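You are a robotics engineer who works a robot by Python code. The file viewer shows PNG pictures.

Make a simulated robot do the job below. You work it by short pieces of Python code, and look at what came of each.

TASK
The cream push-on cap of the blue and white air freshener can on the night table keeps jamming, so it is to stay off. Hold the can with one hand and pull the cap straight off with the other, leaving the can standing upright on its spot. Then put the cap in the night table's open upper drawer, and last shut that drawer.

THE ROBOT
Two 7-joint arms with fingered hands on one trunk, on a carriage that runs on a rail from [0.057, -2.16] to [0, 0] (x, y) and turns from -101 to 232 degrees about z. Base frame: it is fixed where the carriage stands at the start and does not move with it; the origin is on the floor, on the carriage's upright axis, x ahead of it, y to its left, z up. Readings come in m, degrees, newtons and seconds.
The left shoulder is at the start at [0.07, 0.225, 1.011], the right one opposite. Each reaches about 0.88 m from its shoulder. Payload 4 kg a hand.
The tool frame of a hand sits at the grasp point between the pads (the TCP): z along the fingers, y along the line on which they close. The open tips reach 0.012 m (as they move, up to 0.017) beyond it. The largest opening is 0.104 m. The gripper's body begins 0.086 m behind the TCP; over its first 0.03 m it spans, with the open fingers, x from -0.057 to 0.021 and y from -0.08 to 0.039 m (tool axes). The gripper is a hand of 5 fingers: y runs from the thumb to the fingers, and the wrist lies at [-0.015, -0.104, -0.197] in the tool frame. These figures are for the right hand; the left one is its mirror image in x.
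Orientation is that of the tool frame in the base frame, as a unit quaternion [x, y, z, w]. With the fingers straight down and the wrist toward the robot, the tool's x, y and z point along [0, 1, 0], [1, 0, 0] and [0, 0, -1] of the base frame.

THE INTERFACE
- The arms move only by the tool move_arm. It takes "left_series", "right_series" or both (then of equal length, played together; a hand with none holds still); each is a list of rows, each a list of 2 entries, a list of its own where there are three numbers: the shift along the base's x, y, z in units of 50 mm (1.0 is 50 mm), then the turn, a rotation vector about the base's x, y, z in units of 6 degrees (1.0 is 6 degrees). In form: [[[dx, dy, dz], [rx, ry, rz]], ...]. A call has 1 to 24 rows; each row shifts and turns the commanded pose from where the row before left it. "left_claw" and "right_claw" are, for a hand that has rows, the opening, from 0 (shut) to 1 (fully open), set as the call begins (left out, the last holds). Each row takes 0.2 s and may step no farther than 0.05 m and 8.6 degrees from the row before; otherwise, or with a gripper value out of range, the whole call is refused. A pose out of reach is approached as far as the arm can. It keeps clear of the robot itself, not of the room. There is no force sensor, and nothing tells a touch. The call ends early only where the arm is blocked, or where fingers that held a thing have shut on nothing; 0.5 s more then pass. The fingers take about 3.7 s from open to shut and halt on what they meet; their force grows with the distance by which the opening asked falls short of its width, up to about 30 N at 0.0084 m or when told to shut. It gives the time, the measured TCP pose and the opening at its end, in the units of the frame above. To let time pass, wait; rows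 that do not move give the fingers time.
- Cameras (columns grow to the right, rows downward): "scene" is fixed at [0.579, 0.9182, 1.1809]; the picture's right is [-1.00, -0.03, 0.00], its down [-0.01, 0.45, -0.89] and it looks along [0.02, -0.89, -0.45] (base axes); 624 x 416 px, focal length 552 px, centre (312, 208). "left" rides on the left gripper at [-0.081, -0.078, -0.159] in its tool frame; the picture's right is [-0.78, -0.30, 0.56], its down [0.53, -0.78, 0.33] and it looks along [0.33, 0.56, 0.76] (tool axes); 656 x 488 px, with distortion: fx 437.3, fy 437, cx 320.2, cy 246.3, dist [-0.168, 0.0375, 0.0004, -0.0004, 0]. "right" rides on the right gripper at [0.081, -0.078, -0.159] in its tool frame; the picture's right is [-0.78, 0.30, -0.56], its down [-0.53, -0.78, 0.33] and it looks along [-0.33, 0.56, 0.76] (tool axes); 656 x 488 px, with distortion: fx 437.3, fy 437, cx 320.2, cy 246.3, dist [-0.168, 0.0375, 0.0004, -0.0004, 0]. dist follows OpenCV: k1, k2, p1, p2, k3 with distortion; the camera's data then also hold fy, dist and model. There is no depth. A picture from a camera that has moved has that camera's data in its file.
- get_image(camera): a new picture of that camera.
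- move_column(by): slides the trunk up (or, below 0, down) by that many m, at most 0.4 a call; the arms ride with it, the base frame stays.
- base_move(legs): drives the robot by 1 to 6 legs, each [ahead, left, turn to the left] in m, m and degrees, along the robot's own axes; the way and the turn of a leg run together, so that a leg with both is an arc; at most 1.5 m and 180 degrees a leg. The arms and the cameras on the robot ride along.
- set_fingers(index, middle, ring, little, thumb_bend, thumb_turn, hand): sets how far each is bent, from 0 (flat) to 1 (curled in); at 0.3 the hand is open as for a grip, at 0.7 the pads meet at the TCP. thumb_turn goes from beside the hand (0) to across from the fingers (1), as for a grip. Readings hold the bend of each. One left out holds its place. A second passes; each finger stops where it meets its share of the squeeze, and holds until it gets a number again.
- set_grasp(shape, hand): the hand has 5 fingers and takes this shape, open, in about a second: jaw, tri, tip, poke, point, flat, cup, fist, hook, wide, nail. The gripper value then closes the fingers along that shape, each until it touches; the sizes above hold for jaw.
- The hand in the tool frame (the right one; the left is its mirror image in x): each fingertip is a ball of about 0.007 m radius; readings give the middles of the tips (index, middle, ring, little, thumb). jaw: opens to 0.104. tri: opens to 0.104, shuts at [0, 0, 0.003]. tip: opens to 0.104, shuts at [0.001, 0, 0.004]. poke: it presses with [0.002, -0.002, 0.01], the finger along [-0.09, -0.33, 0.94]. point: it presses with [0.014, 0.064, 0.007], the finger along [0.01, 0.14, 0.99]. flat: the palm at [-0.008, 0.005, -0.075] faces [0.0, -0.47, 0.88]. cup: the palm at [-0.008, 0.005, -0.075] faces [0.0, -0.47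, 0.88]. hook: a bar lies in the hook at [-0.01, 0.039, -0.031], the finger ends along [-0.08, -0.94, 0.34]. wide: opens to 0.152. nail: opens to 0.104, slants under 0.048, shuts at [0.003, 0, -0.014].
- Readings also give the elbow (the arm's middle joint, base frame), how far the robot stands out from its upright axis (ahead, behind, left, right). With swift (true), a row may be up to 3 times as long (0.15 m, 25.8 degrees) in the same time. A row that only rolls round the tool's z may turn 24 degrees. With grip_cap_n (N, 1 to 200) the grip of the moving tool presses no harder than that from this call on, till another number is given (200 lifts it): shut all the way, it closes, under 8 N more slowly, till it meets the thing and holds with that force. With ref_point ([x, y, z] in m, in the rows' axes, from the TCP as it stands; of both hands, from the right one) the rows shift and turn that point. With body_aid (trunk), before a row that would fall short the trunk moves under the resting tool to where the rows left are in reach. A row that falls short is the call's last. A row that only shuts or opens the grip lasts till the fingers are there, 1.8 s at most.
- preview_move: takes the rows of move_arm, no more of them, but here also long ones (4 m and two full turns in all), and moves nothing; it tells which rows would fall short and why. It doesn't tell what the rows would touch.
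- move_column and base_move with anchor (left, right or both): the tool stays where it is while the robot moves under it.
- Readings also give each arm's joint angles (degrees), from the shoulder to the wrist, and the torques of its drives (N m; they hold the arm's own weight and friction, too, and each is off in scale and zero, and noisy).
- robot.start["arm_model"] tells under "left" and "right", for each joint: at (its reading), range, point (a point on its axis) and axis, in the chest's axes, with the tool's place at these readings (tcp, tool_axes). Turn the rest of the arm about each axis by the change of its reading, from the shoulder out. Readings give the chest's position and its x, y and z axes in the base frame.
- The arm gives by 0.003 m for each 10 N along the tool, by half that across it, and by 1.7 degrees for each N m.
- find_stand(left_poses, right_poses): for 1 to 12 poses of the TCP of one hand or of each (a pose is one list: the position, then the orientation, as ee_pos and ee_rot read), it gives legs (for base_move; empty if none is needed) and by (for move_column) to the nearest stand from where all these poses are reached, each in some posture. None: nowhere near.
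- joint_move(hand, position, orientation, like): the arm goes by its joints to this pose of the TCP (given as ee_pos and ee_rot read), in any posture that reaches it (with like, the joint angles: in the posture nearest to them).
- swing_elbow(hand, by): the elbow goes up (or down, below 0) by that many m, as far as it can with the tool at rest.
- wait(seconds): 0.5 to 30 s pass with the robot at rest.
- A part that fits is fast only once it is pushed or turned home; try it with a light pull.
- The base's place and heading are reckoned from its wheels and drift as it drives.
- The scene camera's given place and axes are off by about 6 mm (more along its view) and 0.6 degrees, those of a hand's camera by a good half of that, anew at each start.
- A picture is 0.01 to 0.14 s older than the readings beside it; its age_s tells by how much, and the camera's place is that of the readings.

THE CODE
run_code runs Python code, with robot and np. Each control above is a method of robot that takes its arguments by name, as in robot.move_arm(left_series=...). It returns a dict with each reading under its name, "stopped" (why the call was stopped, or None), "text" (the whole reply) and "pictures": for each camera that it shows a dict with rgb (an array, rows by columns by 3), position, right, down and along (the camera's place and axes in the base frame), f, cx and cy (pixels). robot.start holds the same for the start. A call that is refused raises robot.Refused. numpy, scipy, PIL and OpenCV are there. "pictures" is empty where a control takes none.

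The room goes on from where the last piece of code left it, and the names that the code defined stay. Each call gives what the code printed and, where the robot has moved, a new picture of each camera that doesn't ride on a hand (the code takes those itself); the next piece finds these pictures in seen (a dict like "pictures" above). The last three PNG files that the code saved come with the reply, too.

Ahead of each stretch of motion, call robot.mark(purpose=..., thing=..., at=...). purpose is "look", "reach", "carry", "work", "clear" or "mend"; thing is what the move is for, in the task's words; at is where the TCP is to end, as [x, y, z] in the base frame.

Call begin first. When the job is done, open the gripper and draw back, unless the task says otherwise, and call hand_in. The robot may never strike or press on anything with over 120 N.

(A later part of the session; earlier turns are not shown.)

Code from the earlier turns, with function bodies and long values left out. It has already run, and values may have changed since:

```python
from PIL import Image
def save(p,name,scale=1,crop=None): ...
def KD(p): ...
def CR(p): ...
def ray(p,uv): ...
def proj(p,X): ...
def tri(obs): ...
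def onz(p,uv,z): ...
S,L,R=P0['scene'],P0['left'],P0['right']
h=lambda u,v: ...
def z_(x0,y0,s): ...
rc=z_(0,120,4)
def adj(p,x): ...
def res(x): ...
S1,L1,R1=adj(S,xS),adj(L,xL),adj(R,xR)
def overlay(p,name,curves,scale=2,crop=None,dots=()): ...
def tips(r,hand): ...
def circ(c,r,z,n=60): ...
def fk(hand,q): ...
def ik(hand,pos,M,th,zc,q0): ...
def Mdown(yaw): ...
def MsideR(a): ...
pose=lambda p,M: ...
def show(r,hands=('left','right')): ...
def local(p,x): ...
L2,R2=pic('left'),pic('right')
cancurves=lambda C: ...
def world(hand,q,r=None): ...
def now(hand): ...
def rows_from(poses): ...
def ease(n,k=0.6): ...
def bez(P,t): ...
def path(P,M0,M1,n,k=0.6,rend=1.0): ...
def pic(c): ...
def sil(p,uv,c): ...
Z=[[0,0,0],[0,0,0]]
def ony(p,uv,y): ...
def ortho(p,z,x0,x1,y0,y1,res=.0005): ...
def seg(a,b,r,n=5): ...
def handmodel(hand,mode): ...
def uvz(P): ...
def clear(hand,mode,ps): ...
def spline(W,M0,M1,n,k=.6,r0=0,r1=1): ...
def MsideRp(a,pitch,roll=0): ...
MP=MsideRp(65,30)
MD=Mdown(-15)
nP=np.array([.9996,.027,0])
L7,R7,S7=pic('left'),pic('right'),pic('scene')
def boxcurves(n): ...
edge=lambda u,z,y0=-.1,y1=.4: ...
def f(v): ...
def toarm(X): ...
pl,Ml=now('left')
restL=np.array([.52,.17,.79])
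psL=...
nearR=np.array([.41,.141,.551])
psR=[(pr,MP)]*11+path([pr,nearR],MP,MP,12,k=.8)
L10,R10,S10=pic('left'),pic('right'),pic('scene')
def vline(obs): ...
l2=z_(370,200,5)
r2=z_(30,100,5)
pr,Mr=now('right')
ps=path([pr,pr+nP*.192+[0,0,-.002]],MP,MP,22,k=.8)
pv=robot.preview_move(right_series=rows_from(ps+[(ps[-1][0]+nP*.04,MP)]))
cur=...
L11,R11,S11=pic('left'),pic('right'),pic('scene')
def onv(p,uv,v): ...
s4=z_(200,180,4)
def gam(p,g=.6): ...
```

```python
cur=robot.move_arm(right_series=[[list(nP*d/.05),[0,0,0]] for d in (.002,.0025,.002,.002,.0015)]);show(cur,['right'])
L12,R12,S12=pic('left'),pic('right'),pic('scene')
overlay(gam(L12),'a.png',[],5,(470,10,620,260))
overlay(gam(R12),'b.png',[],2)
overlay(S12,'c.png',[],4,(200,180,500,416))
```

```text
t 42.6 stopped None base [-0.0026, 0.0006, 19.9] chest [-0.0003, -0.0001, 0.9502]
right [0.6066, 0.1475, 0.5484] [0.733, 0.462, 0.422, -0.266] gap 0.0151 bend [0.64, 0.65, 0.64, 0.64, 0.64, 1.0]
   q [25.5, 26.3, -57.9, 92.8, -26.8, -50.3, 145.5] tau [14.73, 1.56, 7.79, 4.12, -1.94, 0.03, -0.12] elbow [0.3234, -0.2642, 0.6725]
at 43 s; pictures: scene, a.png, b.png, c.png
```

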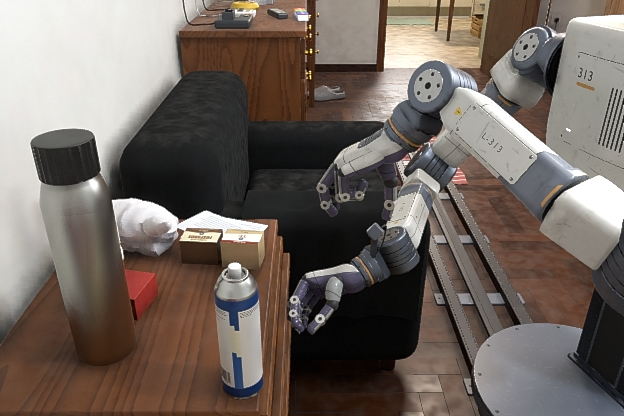

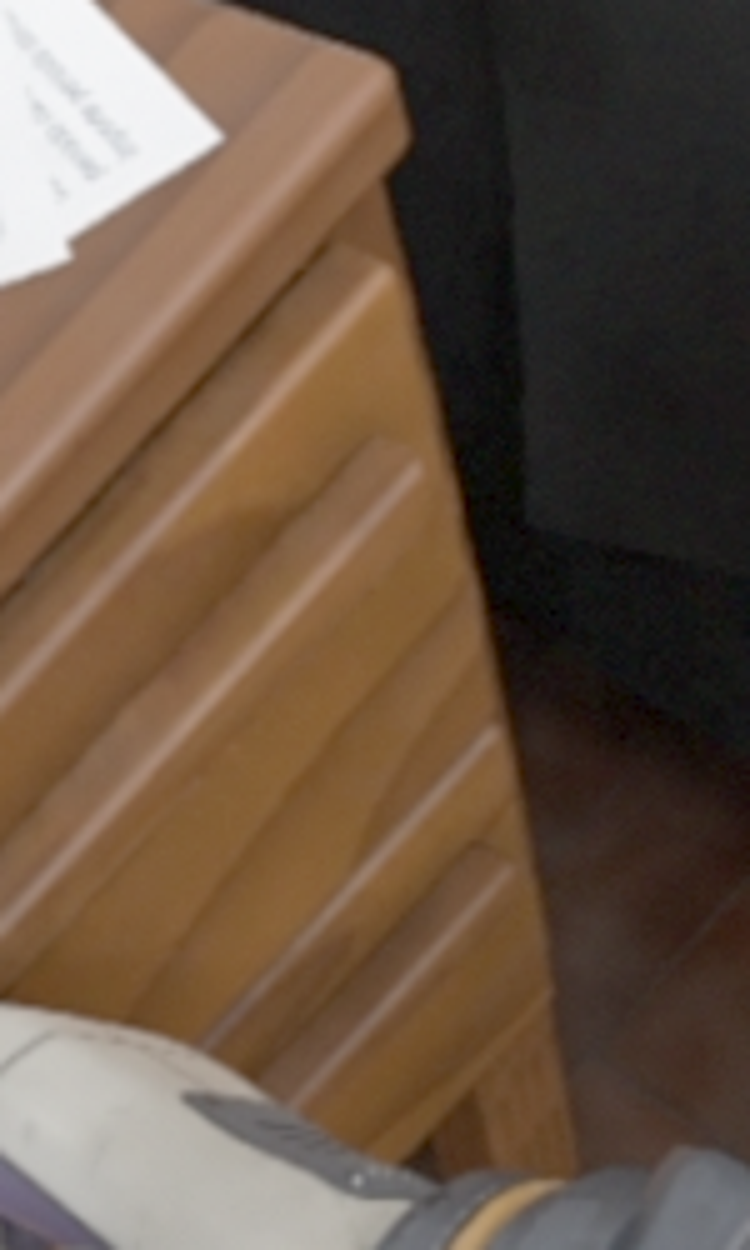

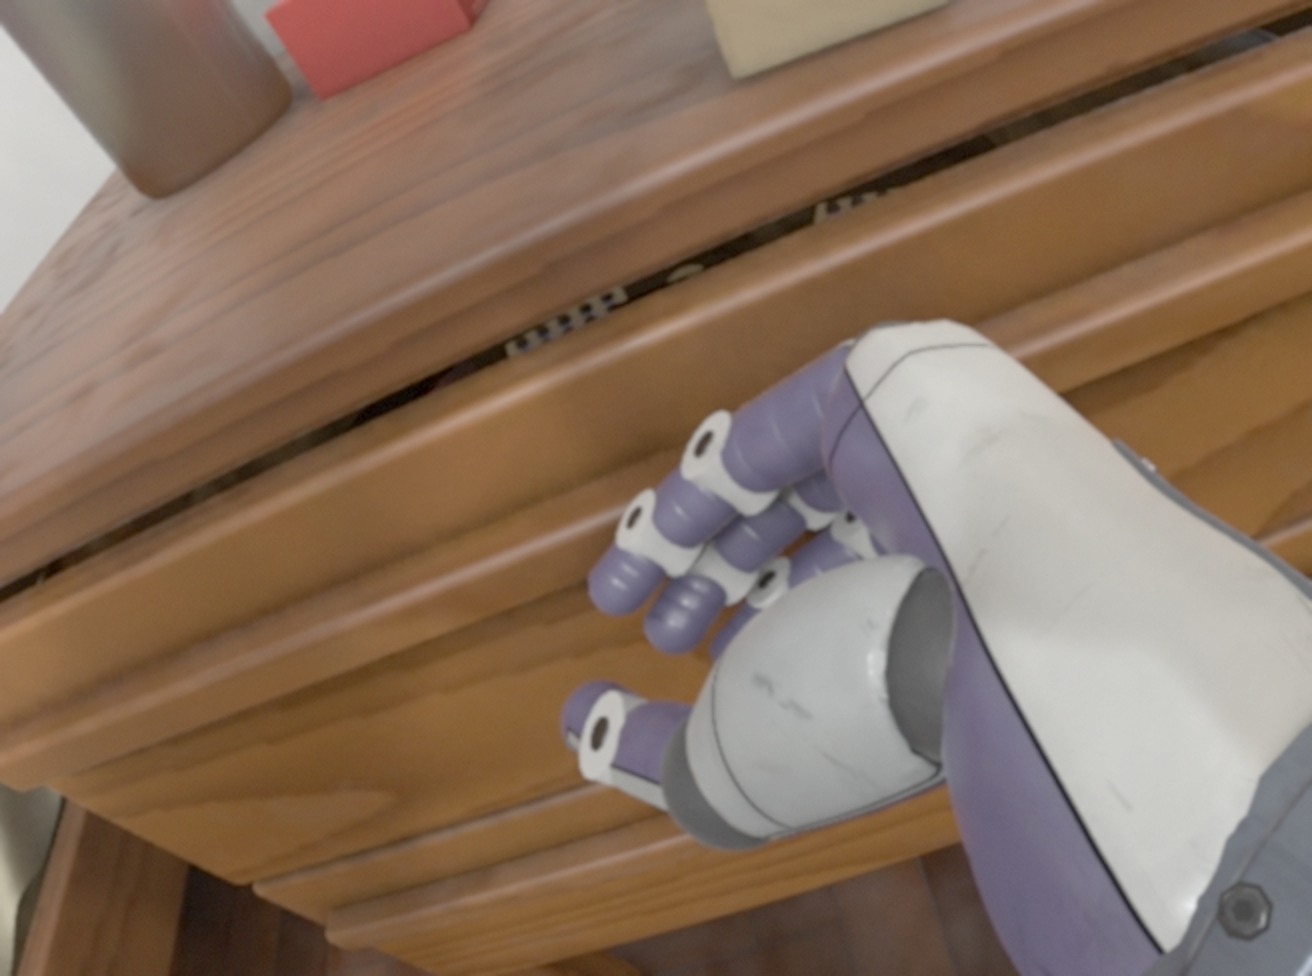

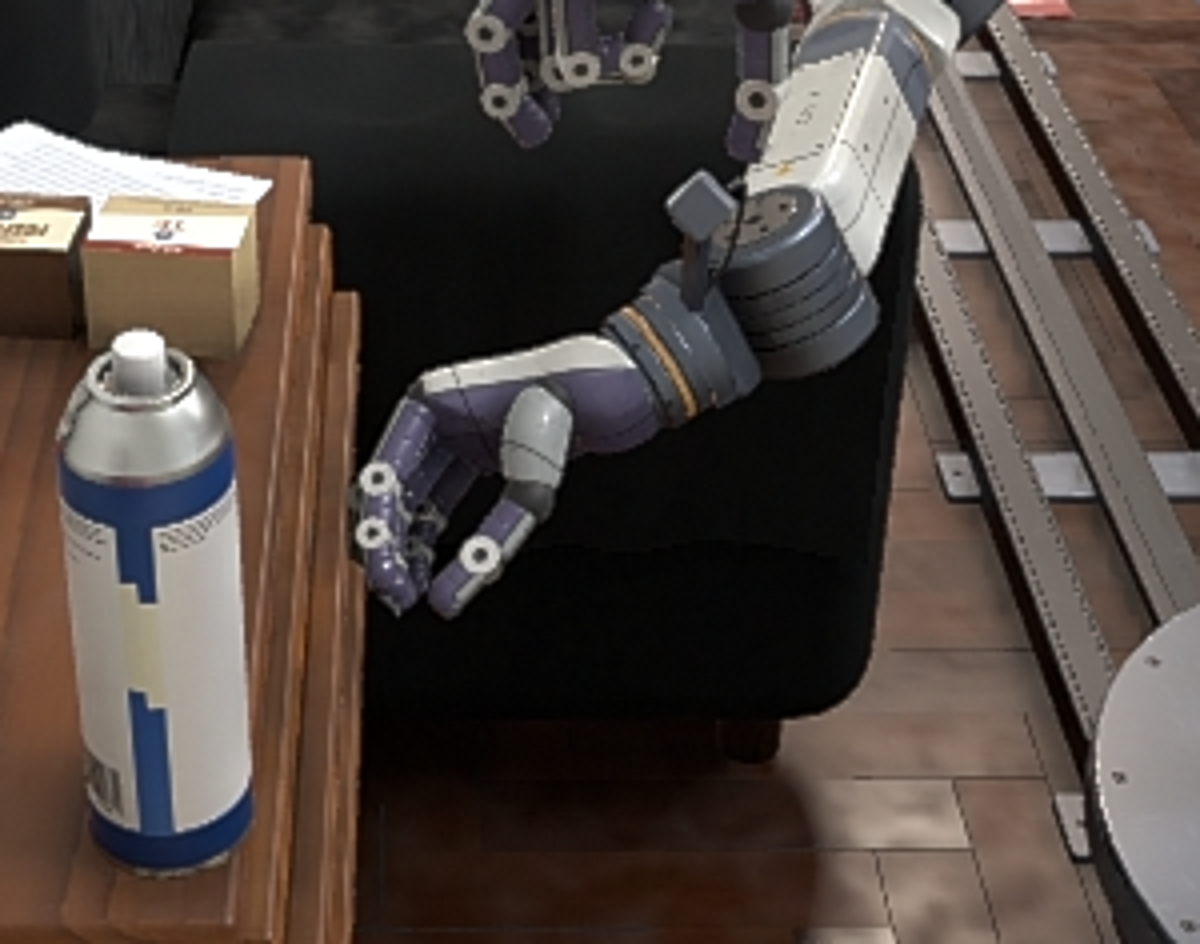

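```python
pr,Mr=now('right')
endR=pr-nP*.16+[0,0,.015]
ps=path([pr,endR],MP,MP,10,k=.4)
robot.mark(purpose='clear',thing="night table's upper drawer",at=[float(v) for v in endR])
cur=robot.move_arm(right_series=rows_from(ps),left_series=[Z]*10,right_claw=1,left_claw=1);show(cur)
L13,R13,S13=pic('left'),pic('right'),pic('scene')
overlay(gam(L13,.8),'a.png',[],2)
overlay(gam(R13,.8),'b.png',[],2)
Image.fromarray(np.hstack([np.asarray(S['rgb'])[110:,:400],np.asarray(S13['rgb'])[110:,:400]]).astype(np.uint8)).resize((1600,612),Image.BICUBIC).save('c.png')
```

```text
t 45.0 stopped None base [-0.0026, 0.0006, 19.9] chest [0.0002, 0.0001, 0.9504]
left [0.52, 0.1698, 0.7898] [0.791, 0.611, 0.003, 0.0] gap 0.0971 bend [0.31, 0.3, 0.95, 0.96, 0.34, 0.97]
   q [75.9, 23.1, -66.5, 104.4, 56.9, -81.9, 39.6] tau [17.78, 0.42, 7.07, 1.82, -0.5, 0.55, 0.0] elbow [0.2419, 0.4517, 0.8803]
right [0.4529, 0.1441, 0.5628] [0.731, 0.465, 0.421, -0.268] gap 0.0978 bend [0.31, 0.3, 0.3, 0.31, 0.33, 0.97]
   q [10.8, 26.7, -63.3, 113.6, -40.6, -66.5, 145.1] tau [6.55, 0.67, 3.03, 5.76, -1.28, 0.16, -0.16] elbow [0.2538, -0.2952, 0.6476]
at 46 s; pictures: scene, a.png, b.png, c.png
```

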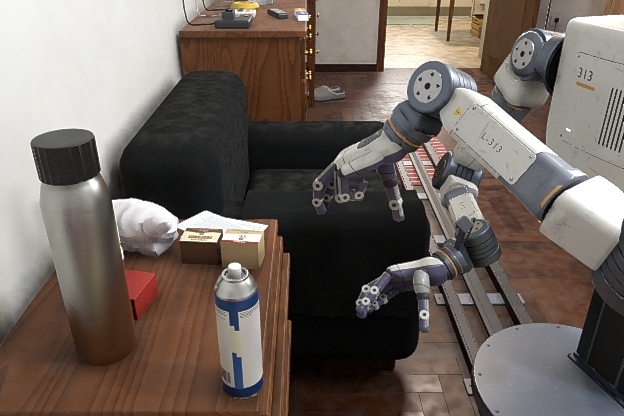

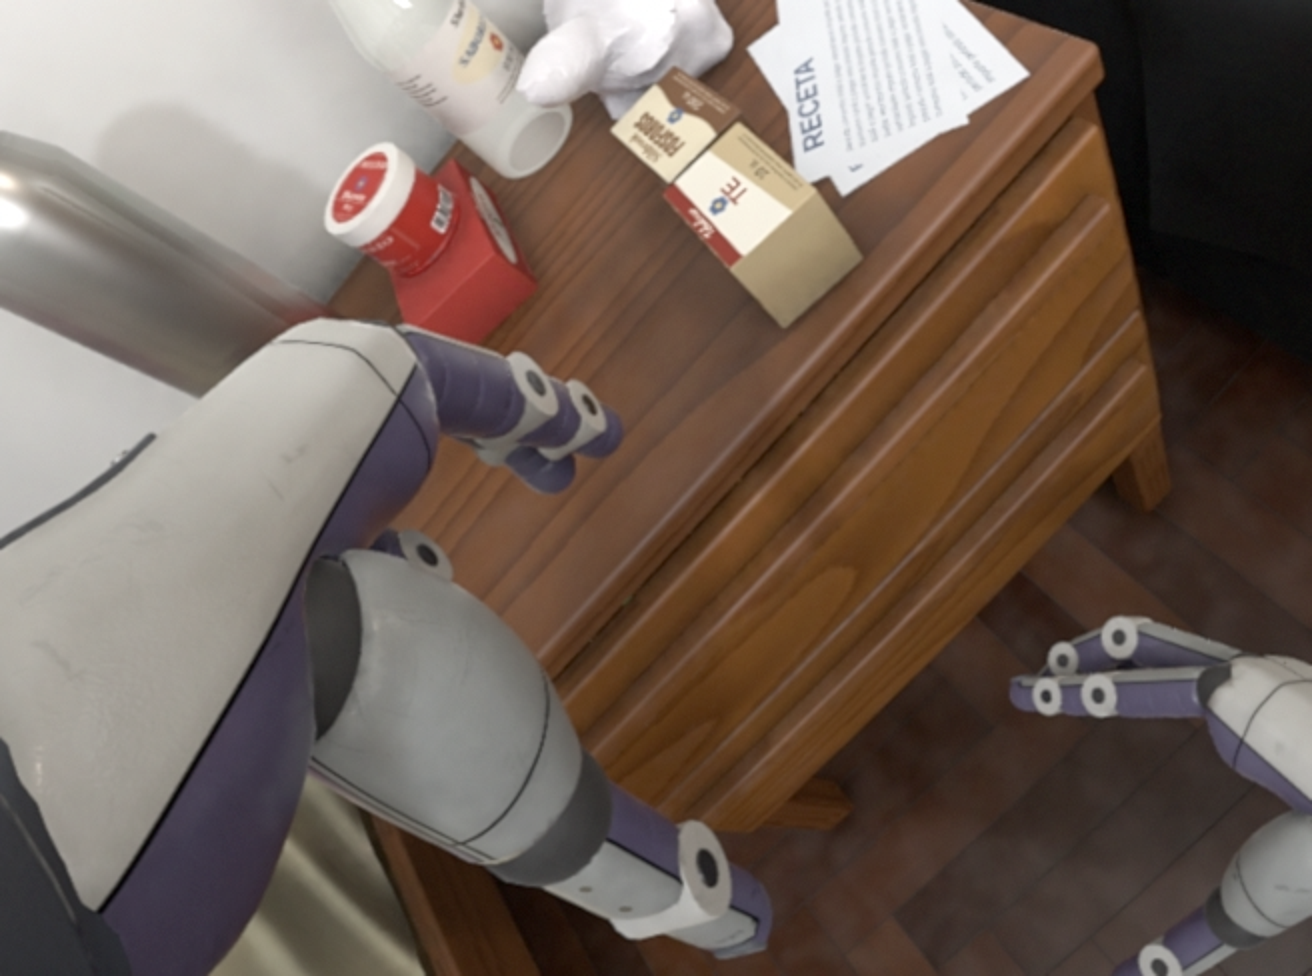

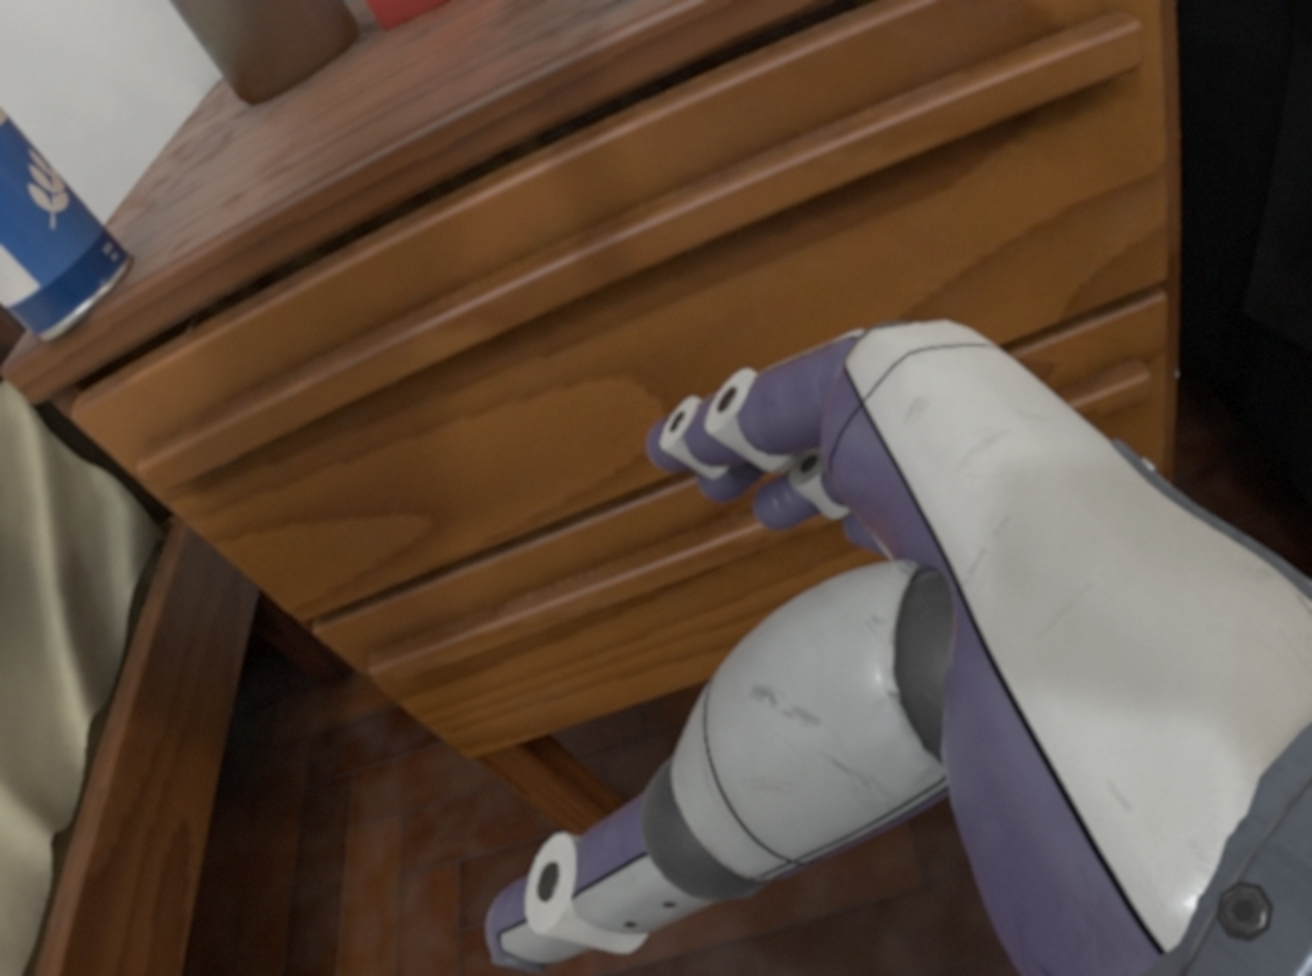

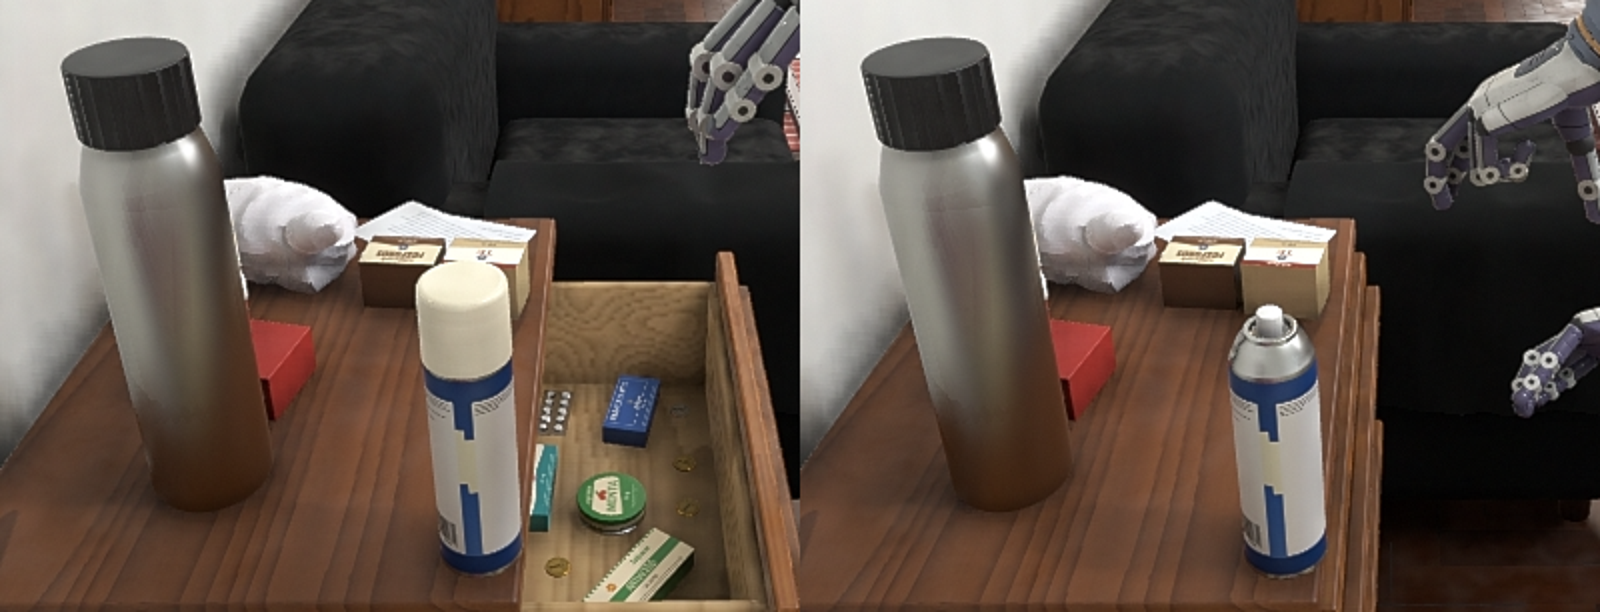

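Request:
hand_in()

```text
Handed in.
```

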